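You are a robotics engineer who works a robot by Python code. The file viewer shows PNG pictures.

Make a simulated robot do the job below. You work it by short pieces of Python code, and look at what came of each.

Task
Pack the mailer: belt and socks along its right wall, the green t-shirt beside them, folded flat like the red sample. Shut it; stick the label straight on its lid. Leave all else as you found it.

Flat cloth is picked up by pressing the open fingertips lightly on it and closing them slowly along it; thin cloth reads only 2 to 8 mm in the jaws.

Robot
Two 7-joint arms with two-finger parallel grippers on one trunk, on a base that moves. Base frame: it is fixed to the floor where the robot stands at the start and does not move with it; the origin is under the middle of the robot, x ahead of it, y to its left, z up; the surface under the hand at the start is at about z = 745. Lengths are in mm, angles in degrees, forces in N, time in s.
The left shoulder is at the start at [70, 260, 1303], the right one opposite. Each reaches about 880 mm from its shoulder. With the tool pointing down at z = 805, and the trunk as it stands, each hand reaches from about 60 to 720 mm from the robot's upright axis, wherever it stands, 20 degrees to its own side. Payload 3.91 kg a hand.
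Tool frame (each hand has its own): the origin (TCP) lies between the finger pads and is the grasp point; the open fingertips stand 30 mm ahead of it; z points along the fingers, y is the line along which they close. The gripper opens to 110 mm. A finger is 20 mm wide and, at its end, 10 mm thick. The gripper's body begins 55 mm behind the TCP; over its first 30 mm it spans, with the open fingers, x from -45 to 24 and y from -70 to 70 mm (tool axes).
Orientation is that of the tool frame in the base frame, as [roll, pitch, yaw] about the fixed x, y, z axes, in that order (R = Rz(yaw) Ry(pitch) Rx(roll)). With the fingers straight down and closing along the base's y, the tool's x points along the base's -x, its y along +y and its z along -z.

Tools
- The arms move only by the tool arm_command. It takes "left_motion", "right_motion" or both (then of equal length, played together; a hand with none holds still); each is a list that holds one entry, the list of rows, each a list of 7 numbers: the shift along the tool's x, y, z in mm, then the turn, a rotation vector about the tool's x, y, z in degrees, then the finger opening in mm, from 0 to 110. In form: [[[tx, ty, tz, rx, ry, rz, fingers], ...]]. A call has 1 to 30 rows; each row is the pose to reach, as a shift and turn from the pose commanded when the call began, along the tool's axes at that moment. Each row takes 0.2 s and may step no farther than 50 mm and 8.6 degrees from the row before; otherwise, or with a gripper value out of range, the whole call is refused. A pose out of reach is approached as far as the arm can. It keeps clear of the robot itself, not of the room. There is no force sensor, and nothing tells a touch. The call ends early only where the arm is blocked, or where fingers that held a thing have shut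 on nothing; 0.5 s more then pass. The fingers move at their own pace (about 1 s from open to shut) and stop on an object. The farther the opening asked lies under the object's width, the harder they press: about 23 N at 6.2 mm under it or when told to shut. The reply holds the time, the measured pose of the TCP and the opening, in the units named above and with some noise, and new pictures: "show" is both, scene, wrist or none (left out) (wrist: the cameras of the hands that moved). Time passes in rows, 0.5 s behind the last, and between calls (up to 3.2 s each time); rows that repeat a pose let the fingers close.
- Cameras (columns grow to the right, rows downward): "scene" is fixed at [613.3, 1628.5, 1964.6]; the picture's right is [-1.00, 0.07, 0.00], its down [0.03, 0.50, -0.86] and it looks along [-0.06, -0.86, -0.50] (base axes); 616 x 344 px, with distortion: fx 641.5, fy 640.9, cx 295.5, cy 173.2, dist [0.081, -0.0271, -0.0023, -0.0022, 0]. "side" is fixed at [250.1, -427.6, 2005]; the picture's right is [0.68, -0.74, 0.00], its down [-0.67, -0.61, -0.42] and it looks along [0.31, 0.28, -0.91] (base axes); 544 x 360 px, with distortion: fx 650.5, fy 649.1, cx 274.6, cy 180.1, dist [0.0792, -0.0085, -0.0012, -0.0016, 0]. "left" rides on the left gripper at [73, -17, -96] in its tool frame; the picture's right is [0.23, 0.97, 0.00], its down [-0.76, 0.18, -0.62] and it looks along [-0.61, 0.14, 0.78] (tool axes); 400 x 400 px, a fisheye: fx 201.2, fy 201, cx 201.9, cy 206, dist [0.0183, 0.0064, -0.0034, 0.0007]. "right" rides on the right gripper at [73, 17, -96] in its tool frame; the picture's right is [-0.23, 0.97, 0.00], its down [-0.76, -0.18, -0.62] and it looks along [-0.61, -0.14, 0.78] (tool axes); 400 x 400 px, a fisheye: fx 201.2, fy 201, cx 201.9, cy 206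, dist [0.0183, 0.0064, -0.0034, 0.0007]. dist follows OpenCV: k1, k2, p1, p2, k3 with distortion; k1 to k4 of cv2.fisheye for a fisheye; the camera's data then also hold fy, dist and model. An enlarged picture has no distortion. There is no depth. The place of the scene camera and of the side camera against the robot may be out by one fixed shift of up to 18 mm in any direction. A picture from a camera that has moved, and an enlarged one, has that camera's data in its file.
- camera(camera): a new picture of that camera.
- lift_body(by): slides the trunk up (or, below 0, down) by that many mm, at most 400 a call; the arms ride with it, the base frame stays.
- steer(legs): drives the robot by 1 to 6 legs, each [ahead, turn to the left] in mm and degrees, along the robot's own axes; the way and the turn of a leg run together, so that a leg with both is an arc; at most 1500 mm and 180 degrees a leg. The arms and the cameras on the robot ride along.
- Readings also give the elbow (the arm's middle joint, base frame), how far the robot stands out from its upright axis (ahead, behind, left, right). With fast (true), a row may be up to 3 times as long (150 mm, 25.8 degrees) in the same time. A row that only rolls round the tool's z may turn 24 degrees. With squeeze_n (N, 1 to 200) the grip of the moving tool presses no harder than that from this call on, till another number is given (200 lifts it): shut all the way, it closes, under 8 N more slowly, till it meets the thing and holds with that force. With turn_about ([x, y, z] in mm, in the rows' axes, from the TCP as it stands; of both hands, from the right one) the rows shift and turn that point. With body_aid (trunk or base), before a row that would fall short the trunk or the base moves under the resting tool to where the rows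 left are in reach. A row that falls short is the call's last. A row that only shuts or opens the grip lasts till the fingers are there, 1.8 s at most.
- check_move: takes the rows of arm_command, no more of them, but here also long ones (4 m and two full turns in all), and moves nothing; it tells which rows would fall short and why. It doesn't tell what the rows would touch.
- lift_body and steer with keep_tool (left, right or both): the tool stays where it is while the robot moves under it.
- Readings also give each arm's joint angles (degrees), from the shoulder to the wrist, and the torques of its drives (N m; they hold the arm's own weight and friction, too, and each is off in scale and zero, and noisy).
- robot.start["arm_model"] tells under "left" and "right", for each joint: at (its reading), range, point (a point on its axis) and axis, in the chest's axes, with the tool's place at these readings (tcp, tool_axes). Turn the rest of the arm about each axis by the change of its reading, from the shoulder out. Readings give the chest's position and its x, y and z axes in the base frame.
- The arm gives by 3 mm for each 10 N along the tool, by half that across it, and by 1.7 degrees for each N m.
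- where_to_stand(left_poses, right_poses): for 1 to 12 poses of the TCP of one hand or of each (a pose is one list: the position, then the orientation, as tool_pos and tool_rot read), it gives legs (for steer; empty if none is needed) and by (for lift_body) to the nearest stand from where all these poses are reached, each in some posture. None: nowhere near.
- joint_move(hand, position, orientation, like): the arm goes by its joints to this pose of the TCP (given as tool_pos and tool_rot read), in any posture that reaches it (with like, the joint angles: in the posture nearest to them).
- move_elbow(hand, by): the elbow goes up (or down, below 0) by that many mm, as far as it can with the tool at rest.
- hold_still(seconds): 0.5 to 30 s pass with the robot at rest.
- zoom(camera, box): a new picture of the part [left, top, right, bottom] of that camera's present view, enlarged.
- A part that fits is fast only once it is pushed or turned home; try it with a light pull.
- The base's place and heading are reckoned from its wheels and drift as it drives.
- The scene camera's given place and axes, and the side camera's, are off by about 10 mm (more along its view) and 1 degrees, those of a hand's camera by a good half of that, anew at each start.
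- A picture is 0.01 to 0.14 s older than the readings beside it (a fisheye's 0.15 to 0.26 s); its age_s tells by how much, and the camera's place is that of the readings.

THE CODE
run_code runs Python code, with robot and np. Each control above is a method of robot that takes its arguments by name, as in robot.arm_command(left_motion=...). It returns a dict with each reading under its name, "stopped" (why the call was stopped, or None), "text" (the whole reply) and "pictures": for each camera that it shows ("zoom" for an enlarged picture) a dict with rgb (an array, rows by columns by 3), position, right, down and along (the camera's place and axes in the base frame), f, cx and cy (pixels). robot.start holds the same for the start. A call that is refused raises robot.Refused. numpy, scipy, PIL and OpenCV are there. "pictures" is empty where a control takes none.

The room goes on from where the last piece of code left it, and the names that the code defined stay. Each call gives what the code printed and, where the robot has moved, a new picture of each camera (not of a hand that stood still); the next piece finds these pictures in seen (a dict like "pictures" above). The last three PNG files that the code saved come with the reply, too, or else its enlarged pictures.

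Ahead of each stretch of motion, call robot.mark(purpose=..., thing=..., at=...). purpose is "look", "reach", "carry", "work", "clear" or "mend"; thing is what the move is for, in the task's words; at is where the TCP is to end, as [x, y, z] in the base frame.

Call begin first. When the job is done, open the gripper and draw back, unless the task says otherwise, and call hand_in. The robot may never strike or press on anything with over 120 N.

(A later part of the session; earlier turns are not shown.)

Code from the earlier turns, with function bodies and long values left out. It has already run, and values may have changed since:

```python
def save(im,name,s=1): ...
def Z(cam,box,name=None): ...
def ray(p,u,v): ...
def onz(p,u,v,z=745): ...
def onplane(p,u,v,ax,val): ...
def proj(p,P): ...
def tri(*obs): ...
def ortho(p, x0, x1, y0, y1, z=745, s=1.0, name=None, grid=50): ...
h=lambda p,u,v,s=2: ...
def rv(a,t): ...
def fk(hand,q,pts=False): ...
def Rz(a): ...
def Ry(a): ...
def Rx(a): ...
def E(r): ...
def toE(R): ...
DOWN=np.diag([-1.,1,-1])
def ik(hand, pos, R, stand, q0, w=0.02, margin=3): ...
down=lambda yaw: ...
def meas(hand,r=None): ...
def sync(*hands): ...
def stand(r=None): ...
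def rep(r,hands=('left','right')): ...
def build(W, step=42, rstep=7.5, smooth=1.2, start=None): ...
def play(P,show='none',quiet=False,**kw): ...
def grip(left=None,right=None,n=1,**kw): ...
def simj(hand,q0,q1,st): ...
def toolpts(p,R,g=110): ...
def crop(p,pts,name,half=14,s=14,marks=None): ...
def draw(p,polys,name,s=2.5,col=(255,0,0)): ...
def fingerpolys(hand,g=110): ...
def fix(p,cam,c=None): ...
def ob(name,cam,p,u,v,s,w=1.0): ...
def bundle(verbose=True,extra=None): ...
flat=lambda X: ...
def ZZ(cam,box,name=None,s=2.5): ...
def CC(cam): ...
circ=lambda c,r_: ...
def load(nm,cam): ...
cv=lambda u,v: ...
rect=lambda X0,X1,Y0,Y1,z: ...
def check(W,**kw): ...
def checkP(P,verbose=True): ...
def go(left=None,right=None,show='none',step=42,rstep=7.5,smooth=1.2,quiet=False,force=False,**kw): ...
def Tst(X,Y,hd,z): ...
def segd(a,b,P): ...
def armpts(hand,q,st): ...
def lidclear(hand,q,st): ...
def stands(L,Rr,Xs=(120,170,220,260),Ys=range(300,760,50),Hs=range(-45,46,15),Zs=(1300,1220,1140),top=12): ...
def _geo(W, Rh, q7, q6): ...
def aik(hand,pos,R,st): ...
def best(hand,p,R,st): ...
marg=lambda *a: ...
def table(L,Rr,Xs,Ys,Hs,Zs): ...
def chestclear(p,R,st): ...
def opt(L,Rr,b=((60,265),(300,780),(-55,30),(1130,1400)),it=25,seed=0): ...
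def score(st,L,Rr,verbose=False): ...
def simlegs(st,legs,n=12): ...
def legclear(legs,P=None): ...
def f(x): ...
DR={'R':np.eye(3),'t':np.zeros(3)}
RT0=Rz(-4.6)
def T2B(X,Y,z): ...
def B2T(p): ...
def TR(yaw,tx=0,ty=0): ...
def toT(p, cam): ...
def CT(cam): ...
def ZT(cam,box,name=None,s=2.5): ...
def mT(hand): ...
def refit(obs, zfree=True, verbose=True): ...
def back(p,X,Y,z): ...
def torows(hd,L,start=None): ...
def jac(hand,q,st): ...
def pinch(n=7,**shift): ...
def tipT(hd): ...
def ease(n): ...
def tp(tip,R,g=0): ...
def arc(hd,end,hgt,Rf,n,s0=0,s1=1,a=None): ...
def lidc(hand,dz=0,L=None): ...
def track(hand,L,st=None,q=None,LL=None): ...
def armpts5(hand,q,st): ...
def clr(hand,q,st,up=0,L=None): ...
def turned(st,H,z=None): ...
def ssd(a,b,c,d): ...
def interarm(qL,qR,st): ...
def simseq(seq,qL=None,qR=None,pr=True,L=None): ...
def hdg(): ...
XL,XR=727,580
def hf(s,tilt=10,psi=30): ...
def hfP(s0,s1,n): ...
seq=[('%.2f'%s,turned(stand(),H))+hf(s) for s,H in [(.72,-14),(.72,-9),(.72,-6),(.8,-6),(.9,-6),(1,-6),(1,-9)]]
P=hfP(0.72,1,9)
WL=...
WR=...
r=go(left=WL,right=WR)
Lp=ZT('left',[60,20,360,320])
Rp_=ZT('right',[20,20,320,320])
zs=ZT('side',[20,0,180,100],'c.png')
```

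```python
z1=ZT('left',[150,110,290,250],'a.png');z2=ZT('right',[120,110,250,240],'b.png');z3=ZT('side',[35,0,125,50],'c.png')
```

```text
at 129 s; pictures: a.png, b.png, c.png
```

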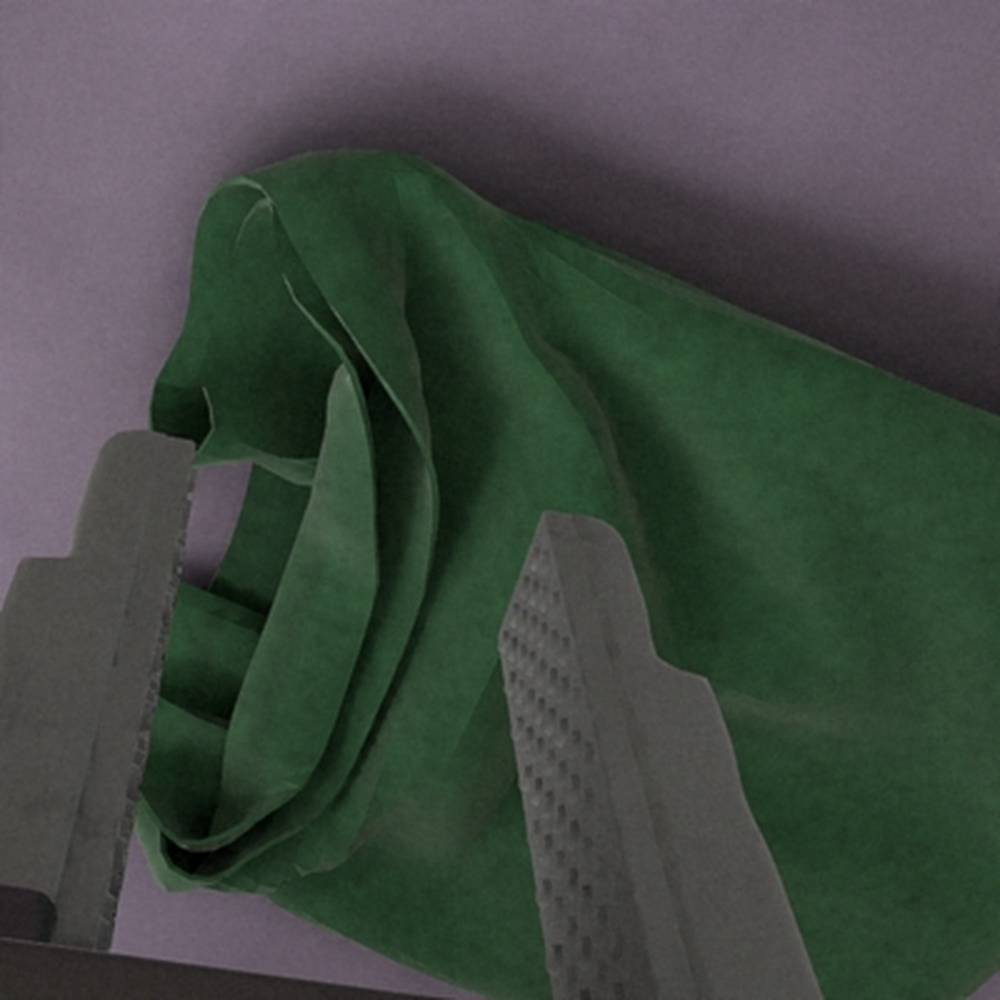

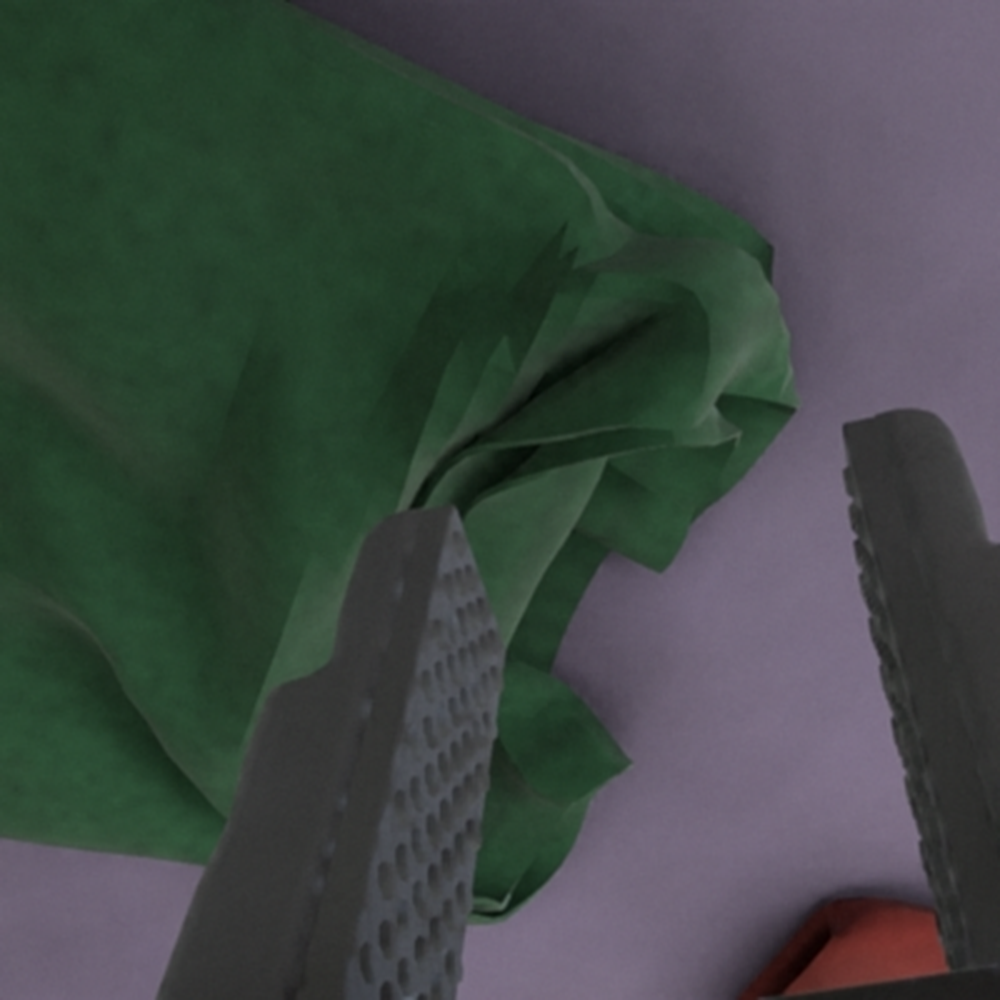

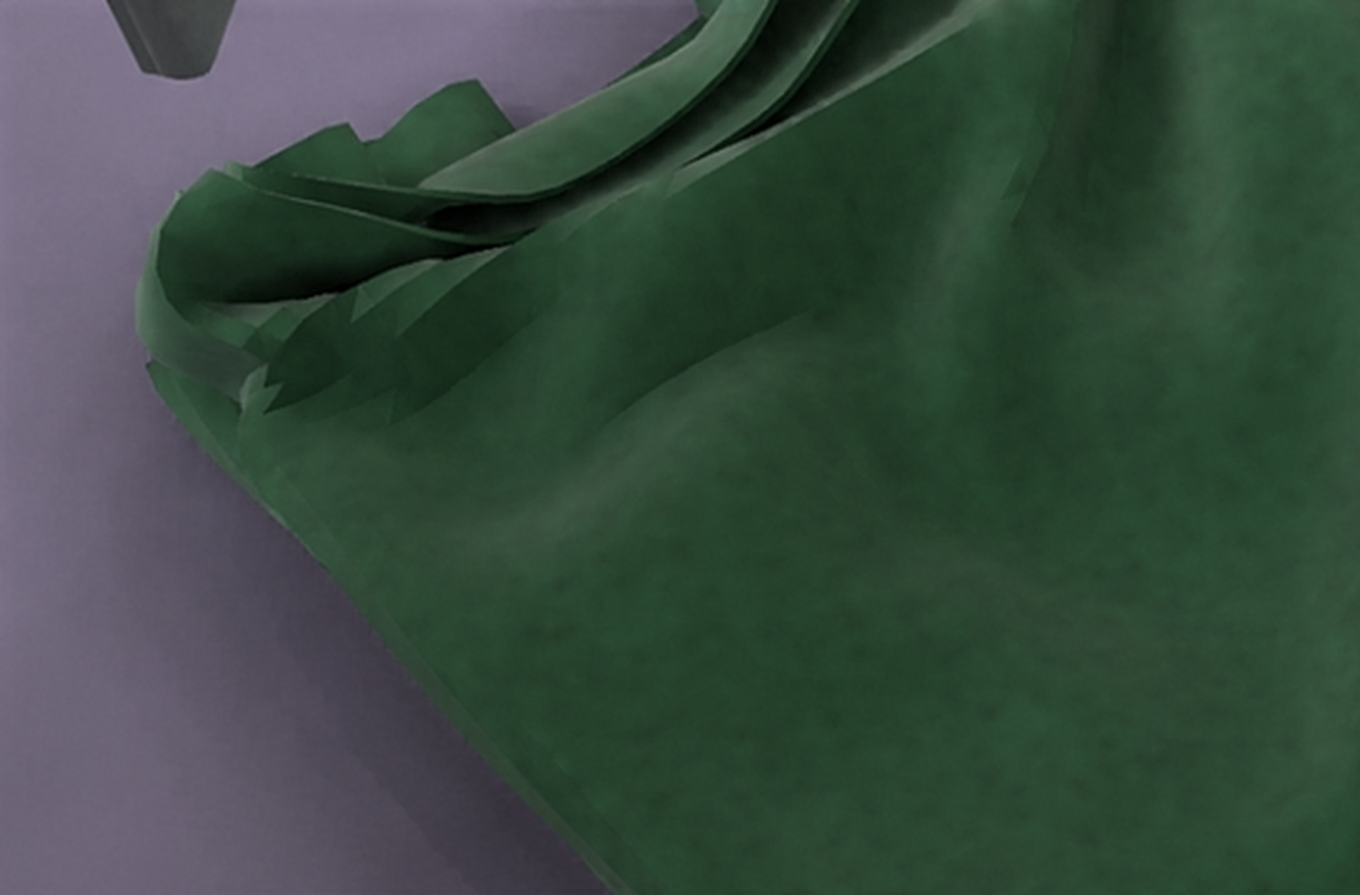

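```python
print('lip',tri(h(z1,207,848,2.5),h(z3,228,165,2.5),h(z2,738,435,2.5)),tri(h(z1,300,785,2.5),h(z3,530,197,2.5)))
robot.mark(purpose='mend',thing='green t-shirt, smooth the hem',at=[float(a) for a in T2B(652,738,792)])
WL=[tp((700,660,840),TR(-176),15),tp((652,628,790),TR(-180),0),tp((652,640,767),TR(-180),0)+(15,),tp((652,690,764),TR(-180),0)+(12,),tp((652,740,761),TR(-180),0)+(12,),tp((655,742,800),TR(-180),0),tp((720,690,870),TR(-180),30)]
WR=[tp((565,560,865),TR(30),40),tp((565,460,865),TR(25),44)]+[(None,None,None)]*5
r=go(left=WL,right=WR)
z1=ZT('left',[130,90,350,310],'a.png');z2=ZT('right',[150,40,370,260],'b.png');z3=ZT('side',[20,0,180,100],'c.png')
```

```text
lip (array([593.4, 699.8, 787.8]), [7.0, 2.5, 8.1]) (array([624.4, 675. , 782.2]), [6.4, 6.4])
20 rows: right hand would fall short: row 3, 4, 5, 6 (row 3: joint 5, 7 at its end (1 is at the shoulder); short by 42.0 mm and 3.0 degrees; another posture of the arm reaches the last pose; with body_aid the robot looks for a place from which the rows are in reach)
Traceback (most recent call last):
  File "code82", line 6, in <module>
    r=go(left=WL,right=WR)
  File "code38", line 16, in go
    if not force and not checkP(P,False): raise RuntimeError('not in reach, nothing moved')
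                                          ^^^^^^^^^^^^^^^^^^^^^^^^^^^^^^^^^^^^^^^^^^^^^^^^^
RuntimeError: not in reach, nothing moved
at 129 s; pictures: scene, side
```

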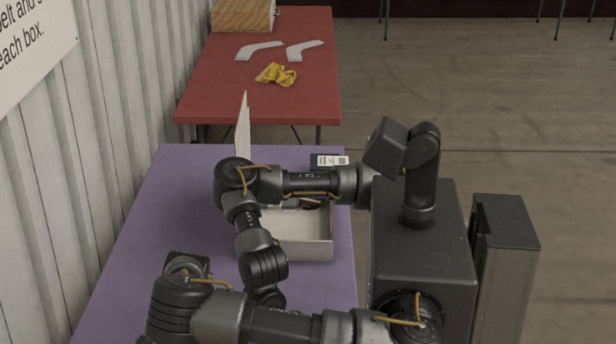

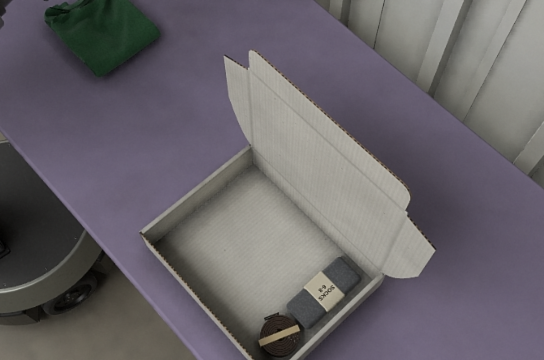

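```python
WR=[tp((575,560,850),TR(48),40),tp((570,450,850),TR(45),44)]+[(None,None,None)]*5
r=go(left=WL,right=WR)
z1=ZT('left',[130,90,350,310],'a.png');z2=ZT('right',[150,40,370,260],'b.png');z3=ZT('side',[20,0,180,100],'c.png')
```

```text
left [782.8 618.3 900.4] [-180.     0.    -5.6] w 30.2 q [ 104    8 -115   99  -65   10    5] elb [761.0, 836.0, 1259.0]
right [609.4 395.1 880. ] [-179.8   -0.1 -140.7] w 43.7 q [ 101   23 -116  135  -68   -7  149] elb [631.0, 182.0, 1239.0]
t 134.2 stand [ 278.4  631.6   -9.9 1181.5]
dev {'left': array([-0.1, -0.4,  0.4]), 'right': array([-0.2,  0.1,  0. ])}
at 134 s; pictures: scene, right, left, side, a.png, b.png, c.png
```

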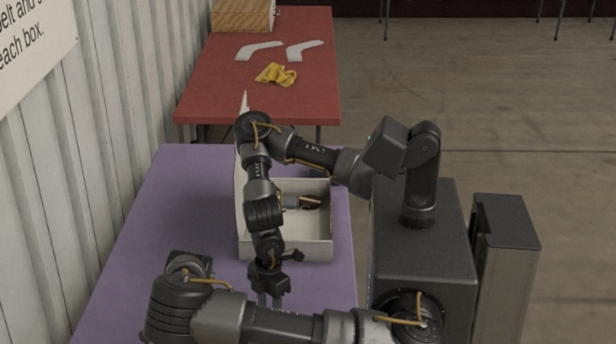

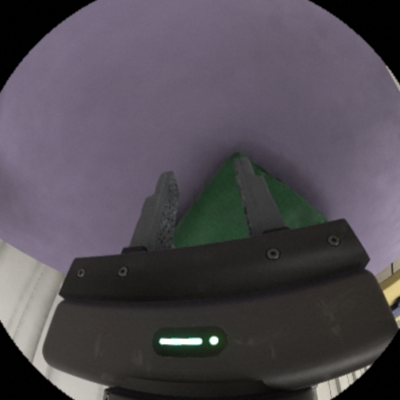

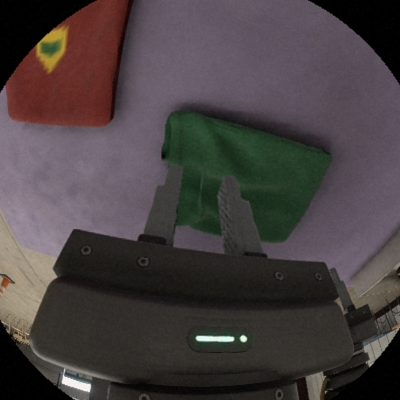

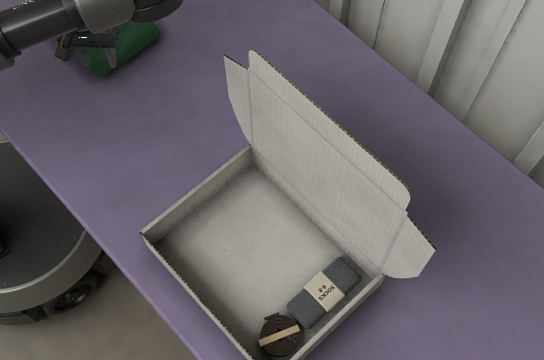

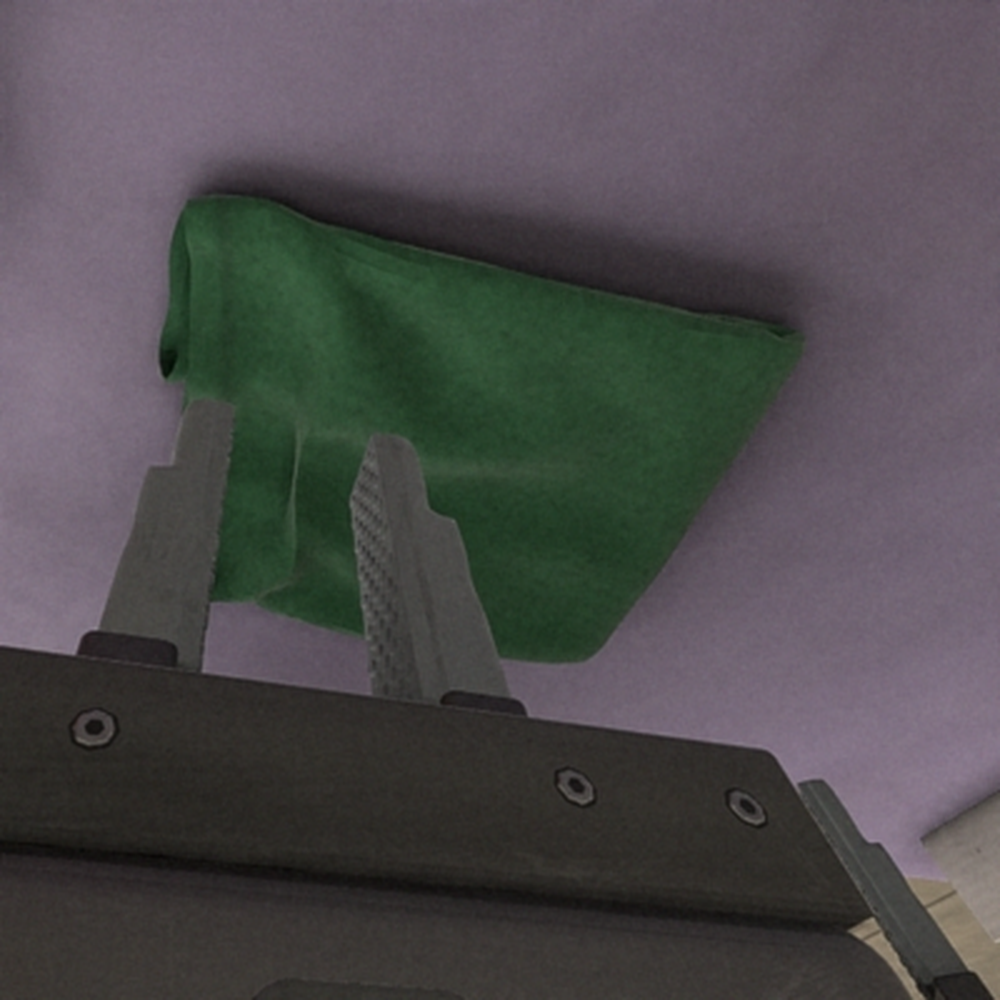

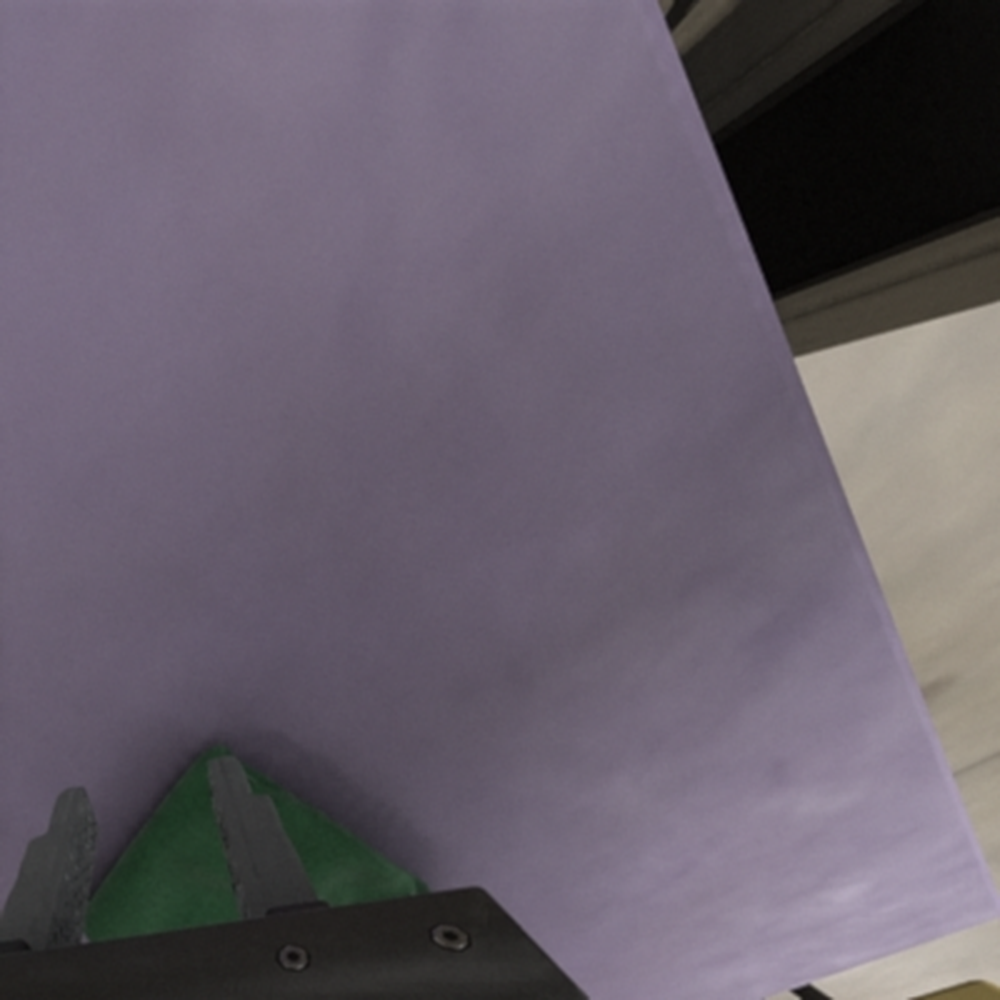

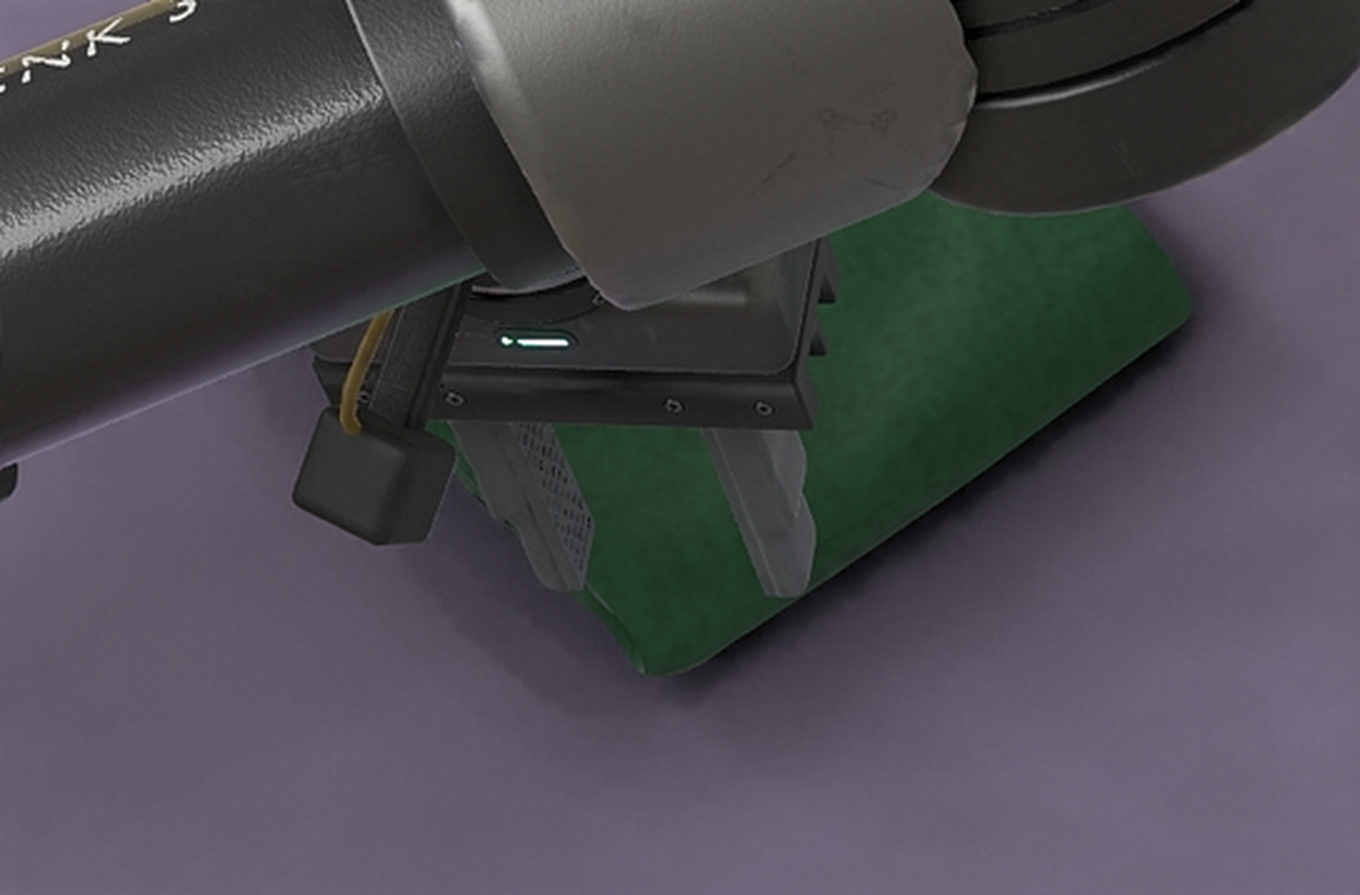

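```python
def pair(c,ang,tilt,sep=144,lean=3,g=0):
    # c: tip centre (table frame); ang: turn of the pair (0: left hand far); tilt>0: fingers point to the packet's side at the pick-up
    M=Rz(ang);out=[]
    for s,yaw in ((1,-180),(-1,0)):
        R=DR['R']@RT0@M@Rx(tilt)@Ry(s*lean)@Rz(yaw)@DOWN
        out.append(tp(np.array(c,float)+M@[s*sep/2,0,0],R,g))
    return tuple(out)
for H in (-30,-36):
    st1=turned(stand(),H);st2=turned(stand(),H,1400)
    qa=best('left',*pair((657,505,800),0,20)[0][:2],st1)[1];qb=best('right',*pair((657,505,800),0,20)[1][:2],st1)[1]
    cB=B2T(np.r_[stand()[:2],0])+Rz(H)@[400,0,1075]
    seq=[('pre',st1)+pair((657,505,800),0,20),('grip',st1)+pair((657,520,752),0,20),('up',st1)+pair((657,530,850),0,8),('up2',st2)+pair((657,530,1070),0,0),
     ('',st2)+pair((cB+[657,530,1070])/2,(90+H)/2,0),('drive',st2)+pair(cB,90+H,0)]
    qa,qb=simseq(seq,qa,qb)
for X0,zc_ in ((150,1400),(120,1350),(100,1300)):
    p0=T2B(X0,-55,0);stC=turned((p0[0],p0[1],0,zc_),0);print(X0,zc_)
    seq=[('arr',stC)+pair((X0+400,-55,zc_-325),90,0),('',stC)+pair((600,-55,1020),90,-20),('top',stC)+pair((660,-55,960),90,-40),('mid',stC)+pair((540,-55,880),90,-30),('end',stC)+pair((458,-55,768),90,-20),('out',stC)+pair((458,-55,860),90,0)]
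    simseq(seq,qa,qb)
```

```text
pre    L [  97   -5 -133   73  -69   28   15] 0.0 R [ 81   6 -99 103 -62  -6 155] 0.0 inter 133 lid 258 213
grip   L [  92   -4 -135   72  -66   24   15] 0.0 R [  76    4 -103   98  -59   -9  151] 0.0 inter 134 lid 272 216
up     L [ 105   11 -125   96  -63   18   22] 0.0 R [ 90  -6 -98 104 -73  -4 170] 0.0 inter 149 lid 345 235
up2    L [ 105   17 -124  102  -58   11   23] 0.0 R [ 89 -12 -97 100 -83  -4 171] 3.9 inter 150 lid 385 354
drive  L [ 103   10 -114  121  -62   -1  109] 0.0 R [ 92  13 -99 121 -79  -4 107] 0.0 inter 153 lid 381 284
pre    L [  98    4 -132   83  -68   24   21] 0.0 R [  81   -1 -100   97  -63   -3  150] 0.0 inter 142 lid 260 231
grip   L [  93    5 -134   81  -65   20   21] 0.0 R [  76   -3 -103   92  -59   -6  146] 0.0 inter 144 lid 273 236
up     L [ 106   19 -127  103  -62   15   27] 0.0 R [ 90 -12 -98  98 -73  -2 164] 0.0 inter 153 lid 346 260
up2    L [ 106   25 -125  109  -58    8   27] 0.0 R [  93  -18 -100   95  -78   -1  167] 0.0 inter 153 lid 385 385
drive  L [ 103    9 -115  121  -61   -1  109] 0.0 R [  95   12 -104  121  -73   -3  108] 0.0 inter 153 lid 348 287
150 1400
arr    L [ 103    9 -115  121  -61   -1  109] 0.0 R [  95   12 -104  121  -73   -3  108] 0.0 inter 153 lid 134 134
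top    L [  87   -2 -134  109  -62  -55  113] 0.0 R [  81    3 -125  108  -68  -58  107] 0.0 inter 127 lid 79 79
mid    L [  74   -7 -137  111  -69  -58  126] 0.0 R [  69   -1 -129  111  -76  -61  121] 0.0 inter 98 lid 162 149
end    L [  61   -7 -146   99  -45  -55  106] 0.0 R [  60   -4 -142   99  -46  -57  102] 0.0 inter 140 lid 160 155
out    L [  77   -1 -136  111  -47  -28  106] 0.0 R [  75    2 -132  111  -50  -29  104] 0.0 inter 153 lid 159 155
120 1350
arr    L [ 103    9 -115  121  -61   -1  109] 0.0 R [  95   12 -104  121  -73   -3  108] 0.0 inter 153 lid 164 164
top    L [  93    1 -130  111  -61  -49  109] 0.0 R [  87    6 -120  110  -69  -52  105] 0.0 inter 138 lid 79 79
mid    L [  82   -6 -134  116  -69  -52  126] 0.0 R [  77   -1 -126  116  -78  -55  123] 0.0 inter 101 lid 176 160
end    L [  69   -6 -142  106  -52  -53  111] 0.0 R [  65    0 -134  105  -56  -55  106] 0.0 inter 132 lid 165 164
out    L [  84    2 -130  115  -51  -23  107] 0.0 R [  79    6 -123  114  -59  -24  105] 0.0 inter 153 lid 171 163
100 1300
arr    L [ 103    9 -115  121  -61   -1  109] 0.0 R [  95   12 -104  121  -73   -3  108] 0.0 inter 153 lid 184 184
top    L [ 100    3 -126  112  -62  -43  107] 0.0 R [  93    8 -116  112  -71  -46  104] 0.0 inter 144 lid 79 79
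mid    L [  90   -5 -131  121  -69  -46  127] 0.0 R [  85    0 -123  120  -79  -48  125] 0.0 inter 106 lid 186 168
end    L [  75   -5 -137  113  -59  -49  117] 0.0 R [  70    1 -128  112  -66  -52  113] 0.0 inter 122 lid 168 168
out    L [  89    5 -124  118  -56  -17  108] 0.0 R [  83    8 -116  118  -66  -19  107] 0.0 inter 153 lid 180 170
at 134 s; pictures: none, as the robot has not moved
```

```python
robot.mark(purpose='reach',thing='green t-shirt, corners of the fold',at=[float(a) for a in T2B(728,500,780)])
r=robot.steer(legs=[[0,float(-35-hdg())]]);rep(r);sync();print(hdg(),mT('left'),mT('right'))
l,r_=pair((657,500,815),0,18,g=50)
P=build({'left':[l],'right':[r_]});ok=checkP(P)
_=simseq([(str(i),stand(),a,b) for i,(a,b) in enumerate(zip(P['left'],P['right']))])
```

```text
left [705.7 362.3 900.1] [-179.9    0.   -36.4] w 30.2 q [ 104    8 -115   99  -65   10    5] elb [798.0, 560.0, 1258.0]
right [442.1 259.  879.5] [-179.8   -0.1 -171.4] w 43.7 q [ 101   23 -116  135  -68   -7  149] elb [352.0, 65.0, 1238.0]
t 136.3 stand [ 278.7  631.6  -40.7 1181.6]
-34.915494857478244 [668.9 427.2 900.1] [417.  297.9 879.5]
8 rows: every row is in reach
0      L [ 103    8 -116   99  -66   10    6] 0.0 R [ 101   21 -115  134  -67   -7  150] 0.0 inter 261 lid 240 294
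1      L [ 103    8 -117   97  -67   11    8] 0.0 R [  99   18 -113  129  -65   -5  152] 0.0 inter 239 lid 252 285
2      L [ 102    7 -118   94  -69   13   11] 0.0 R [  97   14 -112  125  -64   -4  154] 0.0 inter 218 lid 266 272
3      L [ 101    7 -119   92  -70   14   13] 0.0 R [  95   11 -110  120  -62   -3  155] 0.0 inter 199 lid 270 261
4      L [ 100    7 -120   89  -72   16   14] 0.0 R [  93    7 -109  114  -60   -2  156] 0.0 inter 181 lid 269 251
5      L [  98    7 -121   86  -73   18   16] 0.0 R [  91    4 -108  109  -59   -1  156] 0.0 inter 166 lid 266 243
6      L [  97    6 -122   83  -75   19   17] 0.0 R [  89    0 -107  103  -57    0  156] 0.0 inter 154 lid 263 238
7      L [  97    6 -123   82  -75   20   17] 0.0 R [  89   -1 -107  101  -56    0  156] 0.0 inter 150 lid 263 236
at 136 s; pictures: scene, right, left, side
```

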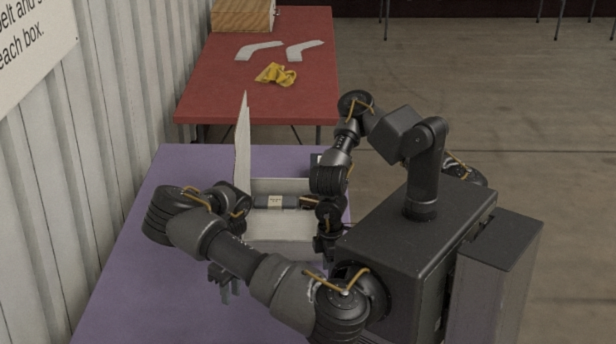

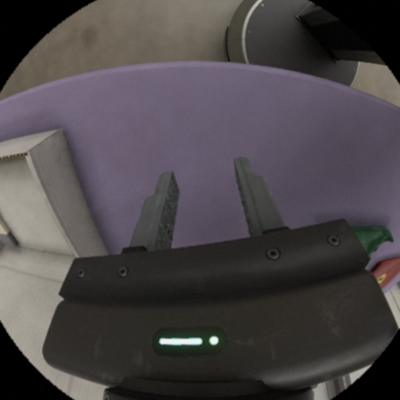

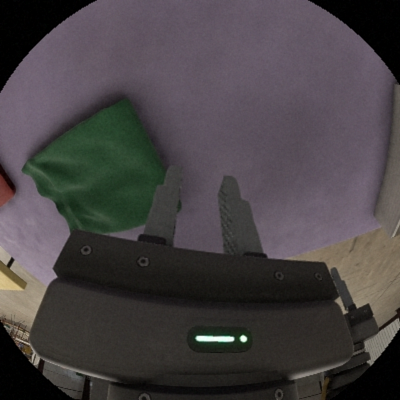

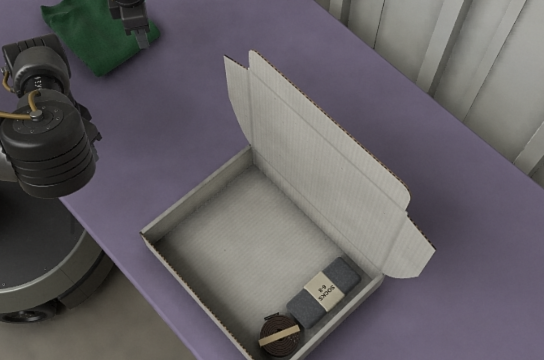

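```python
z0=ZT('left',[10,80,200,250],'c.png')
r=play(P)
zl=ZT('left',[60,30,330,300]);zr=ZT('right',[80,30,350,300])
_=ortho(zl,620,790,440,640,z=755,s=5,name='a.png',grid=20)
_=ortho(zr,520,690,440,640,z=755,s=5,name='b.png',grid=20)
```

```text
left [772.9 419.4 843.5] [-161.9    2.9   -4.6] w 49.2 q [  98    5 -126   82  -72   22   19] elb [794.0, 544.0, 1218.0]
right [627.1 434.4 843.5] [161.8   2.8 173.4] w 49.7 q [  88   -1 -106  100  -57    0  156] elb [472.0, 171.0, 1161.0]
t 138.3 stand [ 278.4  631.1  -40.6 1181.3]
dev {'left': array([-0.5,  0. ,  0. ]), 'right': array([0.1, 0.3, 0. ])}
at 138 s; pictures: scene, right, left, side, c.png, a.png, b.png
```

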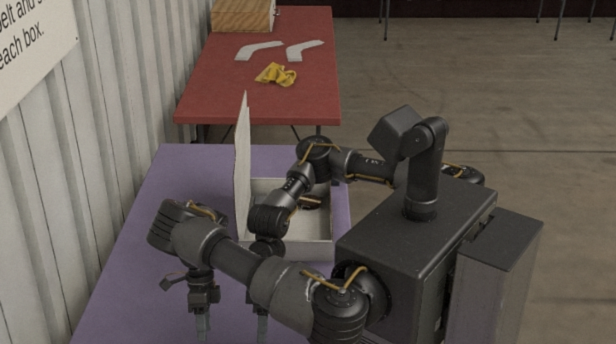

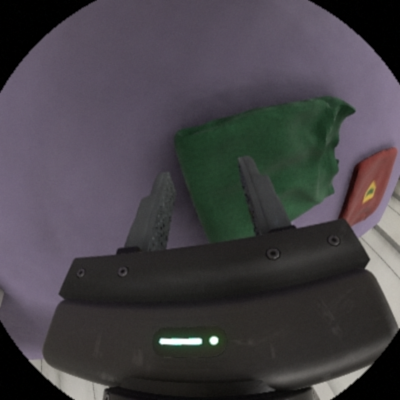

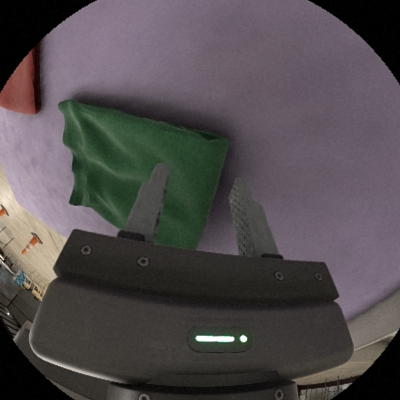

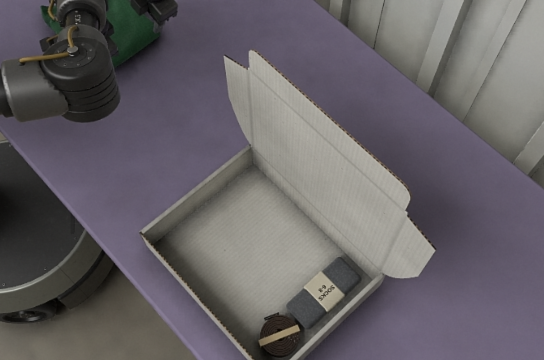

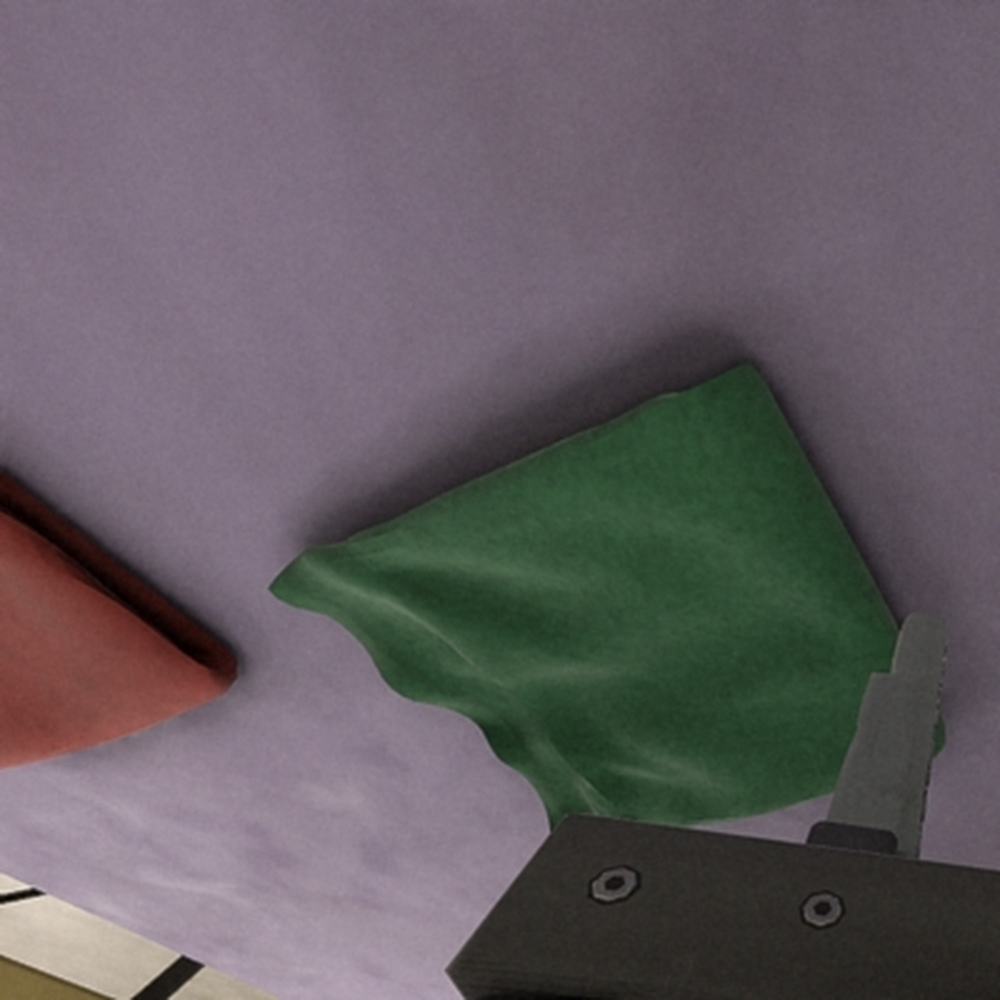

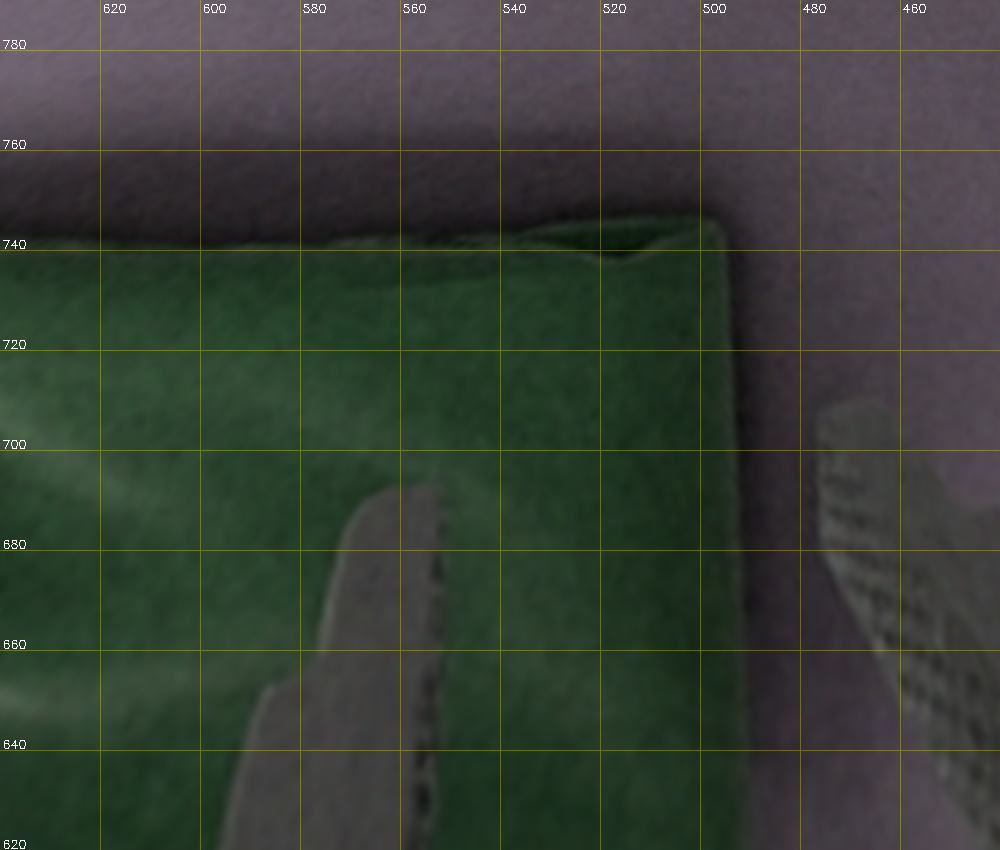

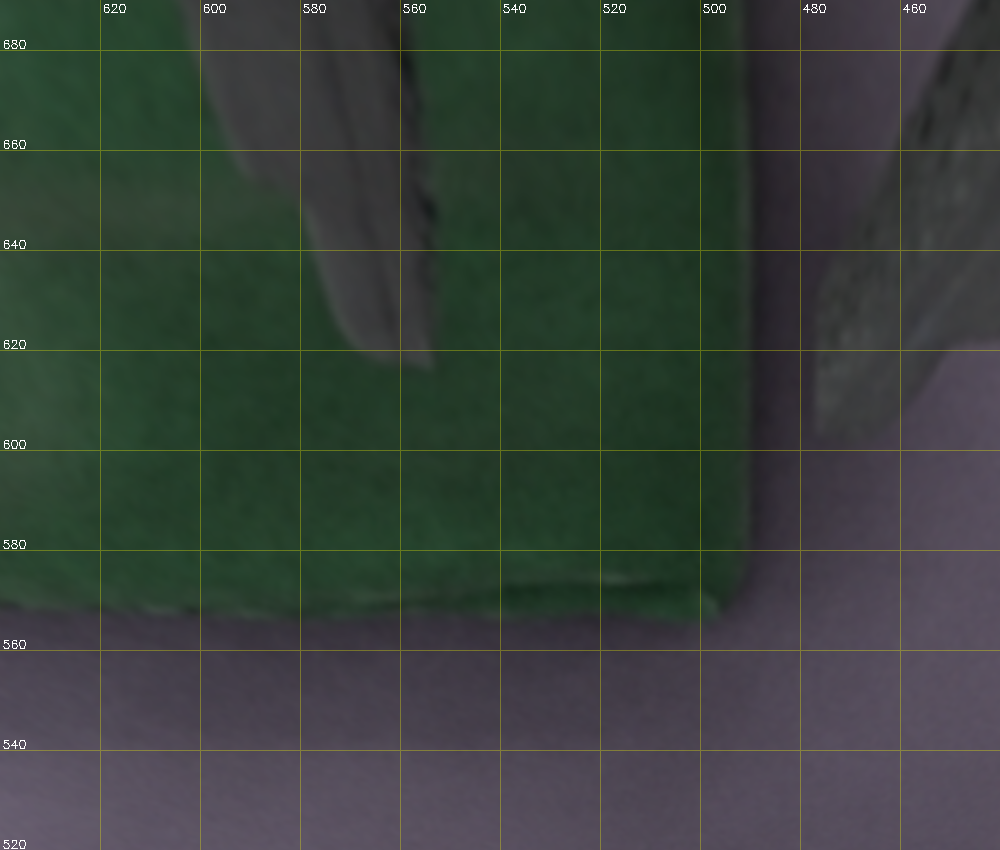

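```python
def foldgrip(g,dz=0,Yi=535.5):
    ge=max(g,14);t=min(21,np.degrees(np.arcsin(7.5/ge)));c=np.array([655.5,Yi,754.3+dz])-ge/2*np.array([0,np.cos(np.radians(t)),np.sin(np.radians(t))])
    l,r_=pair(c,0,t,sep=137,lean=3.5,g=g);return (l[0]+DR['R']@RT0@[0,2,0],l[1],g),(r_[0]+DR['R']@RT0@[0,-2,0],r_[1],g)
a=foldgrip(50,22);b=foldgrip(50)
r=go(left=[a[0],b[0]+(10,)],right=[a[1],b[1]+(10,)],step=30)
zl=ZT('left',[110,80,310,280],'a.png');zr=ZT('right',[100,80,300,280],'b.png')
```

```text
left [770.  437.2 781.4] [-171.3    3.6   -5.2] w 49.3 q [  92   13 -125   89  -62    9   21] elb [826.0, 587.0, 1177.0]
right [629.9 447.5 781.8] [171.2   3.3 173.9] w 49.8 q [  83   -9 -110   93  -62   -8  156] elb [497.0, 220.0, 1123.0]
t 139.7 stand [ 277.8  631.5  -40.7 1181.3]
dev {'left': array([-0.5, -0.1,  1.2]), 'right': array([-0.2,  0. ,  1.6])}
at 140 s; pictures: scene, right, left, side, a.png, b.png
```

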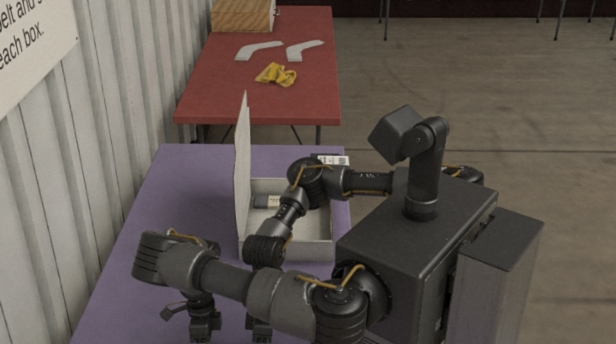

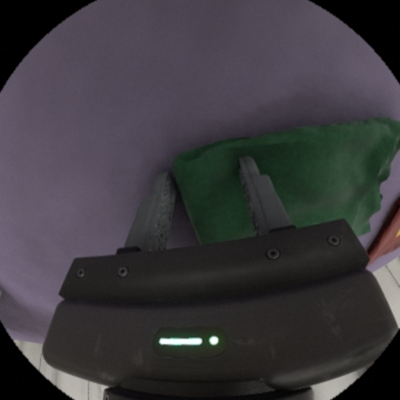

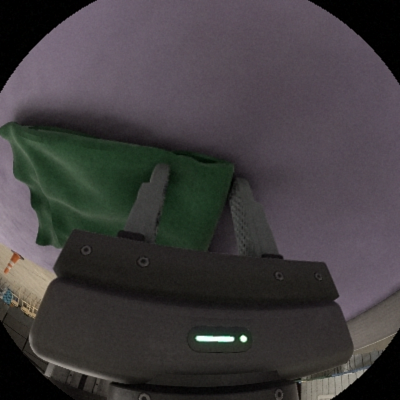

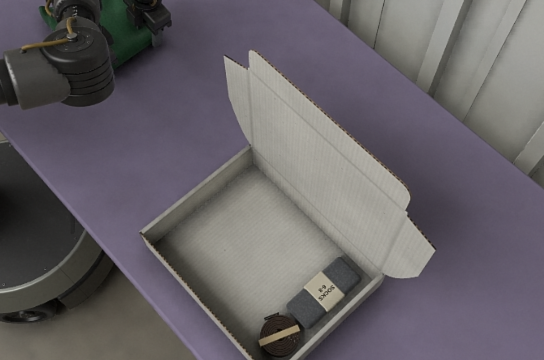

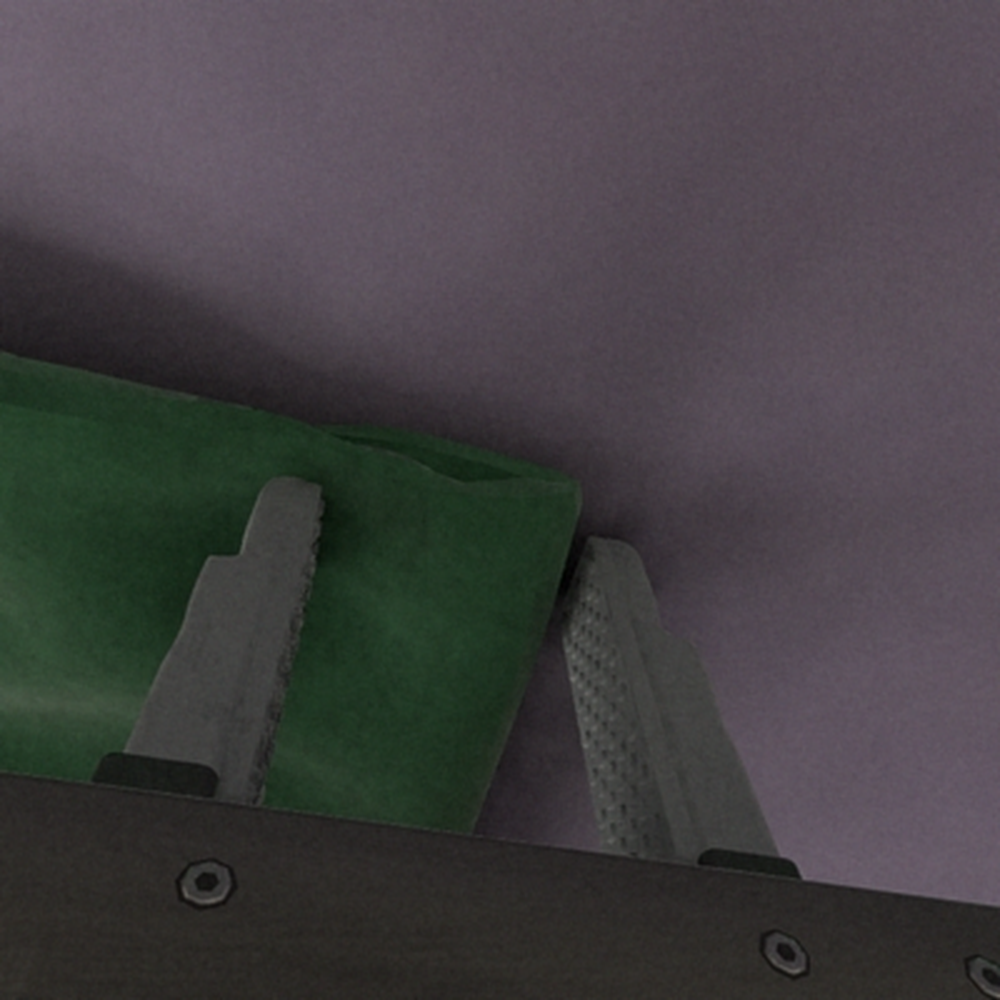

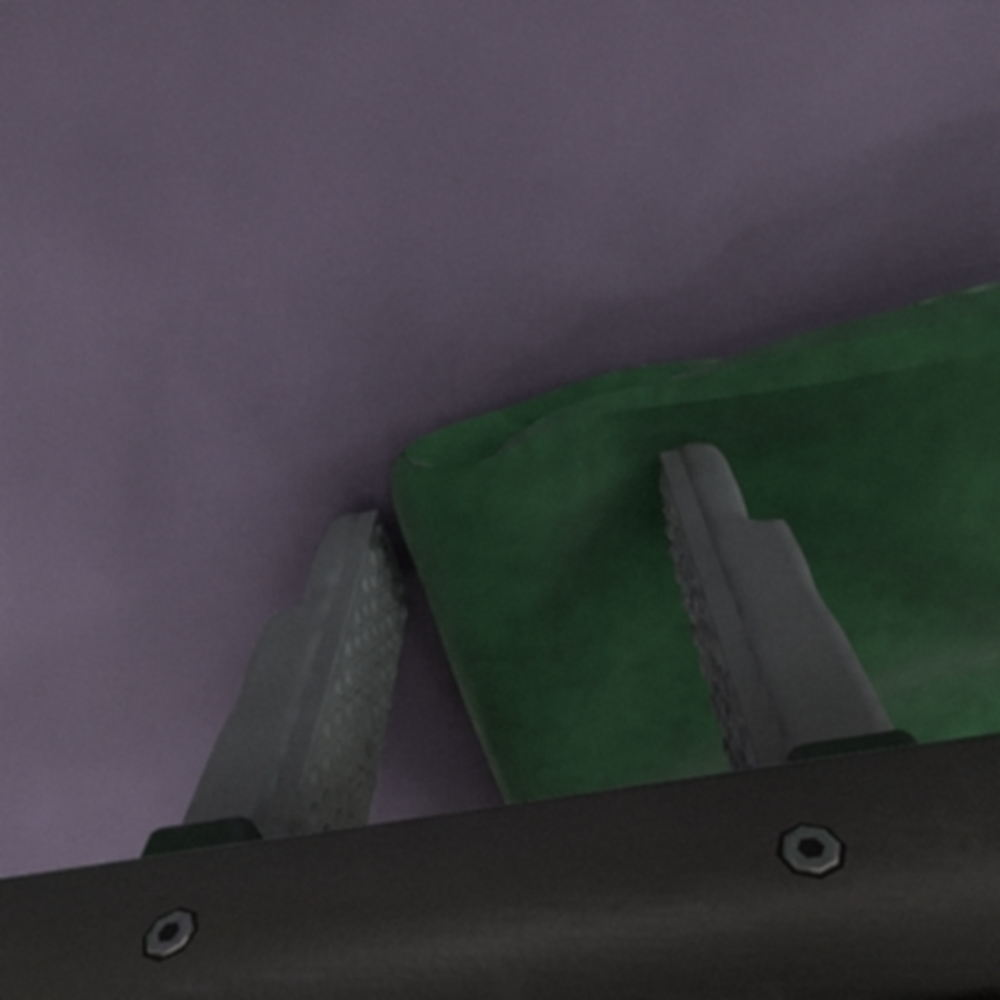

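```python
L=[foldgrip(g,0.5) for g in (45,40,35,30,25,20,15,0,0,0)]
P={'left':[a[0] for a in L],'right':[a[1] for a in L]}
if checkP(P):
    r=play(P)
    zl=ZT('left',[110,80,310,280],'a.png');zr=ZT('right',[100,80,300,280],'b.png');zs=ZT('side',[40,0,200,100],'c.png')
```

```text
10 rows: every row is in reach
!! time: 142.3
left_tool_pos: [770.7, 449.4, 782.1]
left_tool_rot: [-159.0, 3.1, -4.4]
left_width: 16.6
left_joint angles: [91.3, 5.7, -128.9, 80.8, -70.7, 17.5, 18.7]
left_joint torques: [24.95, 0.8, 3.6, 0.15, -0.67, -0.07, -0.03]
left_elbow: [797.0, 547.0, 1171.0]
right_tool_pos: [630.8, 458.4, 781.4]
right_tool_rot: [158.6, 3.5, 173.0]
right_width: 15.4
right_joint angles: [78.4, -2.5, -107.0, 94.0, -53.7, -5.1, 148.9]
right_joint torques: [18.7, -2.51, 5.84, 1.48, 0.72, 0.18, 0.07]
right_elbow: [470.0, 184.0, 1097.0]
left joints allow a turn about the tool's z of: [200.0, -160.0]
right joints allow a turn about the tool's z of: [30.0, -340.0]
trunk travel left (down, up): [-691.0, 249.0]
robot x, y, heading: [276.3, 632.0, -40.8]
stands out: [600.0, 280.0, 350.0, 320.0]
chest position: [277.9, 631.3, 1181.2]
chest axes: [[0.7588, -0.6514, 0.0], [0.6514, 0.7588, 0.0003], [-0.0002, -0.0002, 1.0]]
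stopped in row 7 (right hand): the held thing left the tool; the commanded pose is now the measured one
STOPPED: stopped in row 7 (right hand): the held thing left the tool; the commanded pose is now the measured one
left [770.7 449.4 782.1] [-159.     3.1   -4.4] w 16.6 q [  91    6 -129   81  -71   18   19] elb [797.0, 547.0, 1171.0]
right [630.8 458.4 781.4] [158.6   3.5 173. ] w 15.4 q [  78   -2 -107   94  -54   -5  149] elb [470.0, 184.0, 1097.0]
t 142.3 stand [ 277.9  631.3  -40.6 1181.2]
dev {'left': array([-1. ,  0.2,  1.9]), 'right': array([-0.5, -0.9,  1.2])}
at 142 s; pictures: scene, right, left, side, a.png, b.png, c.png
```

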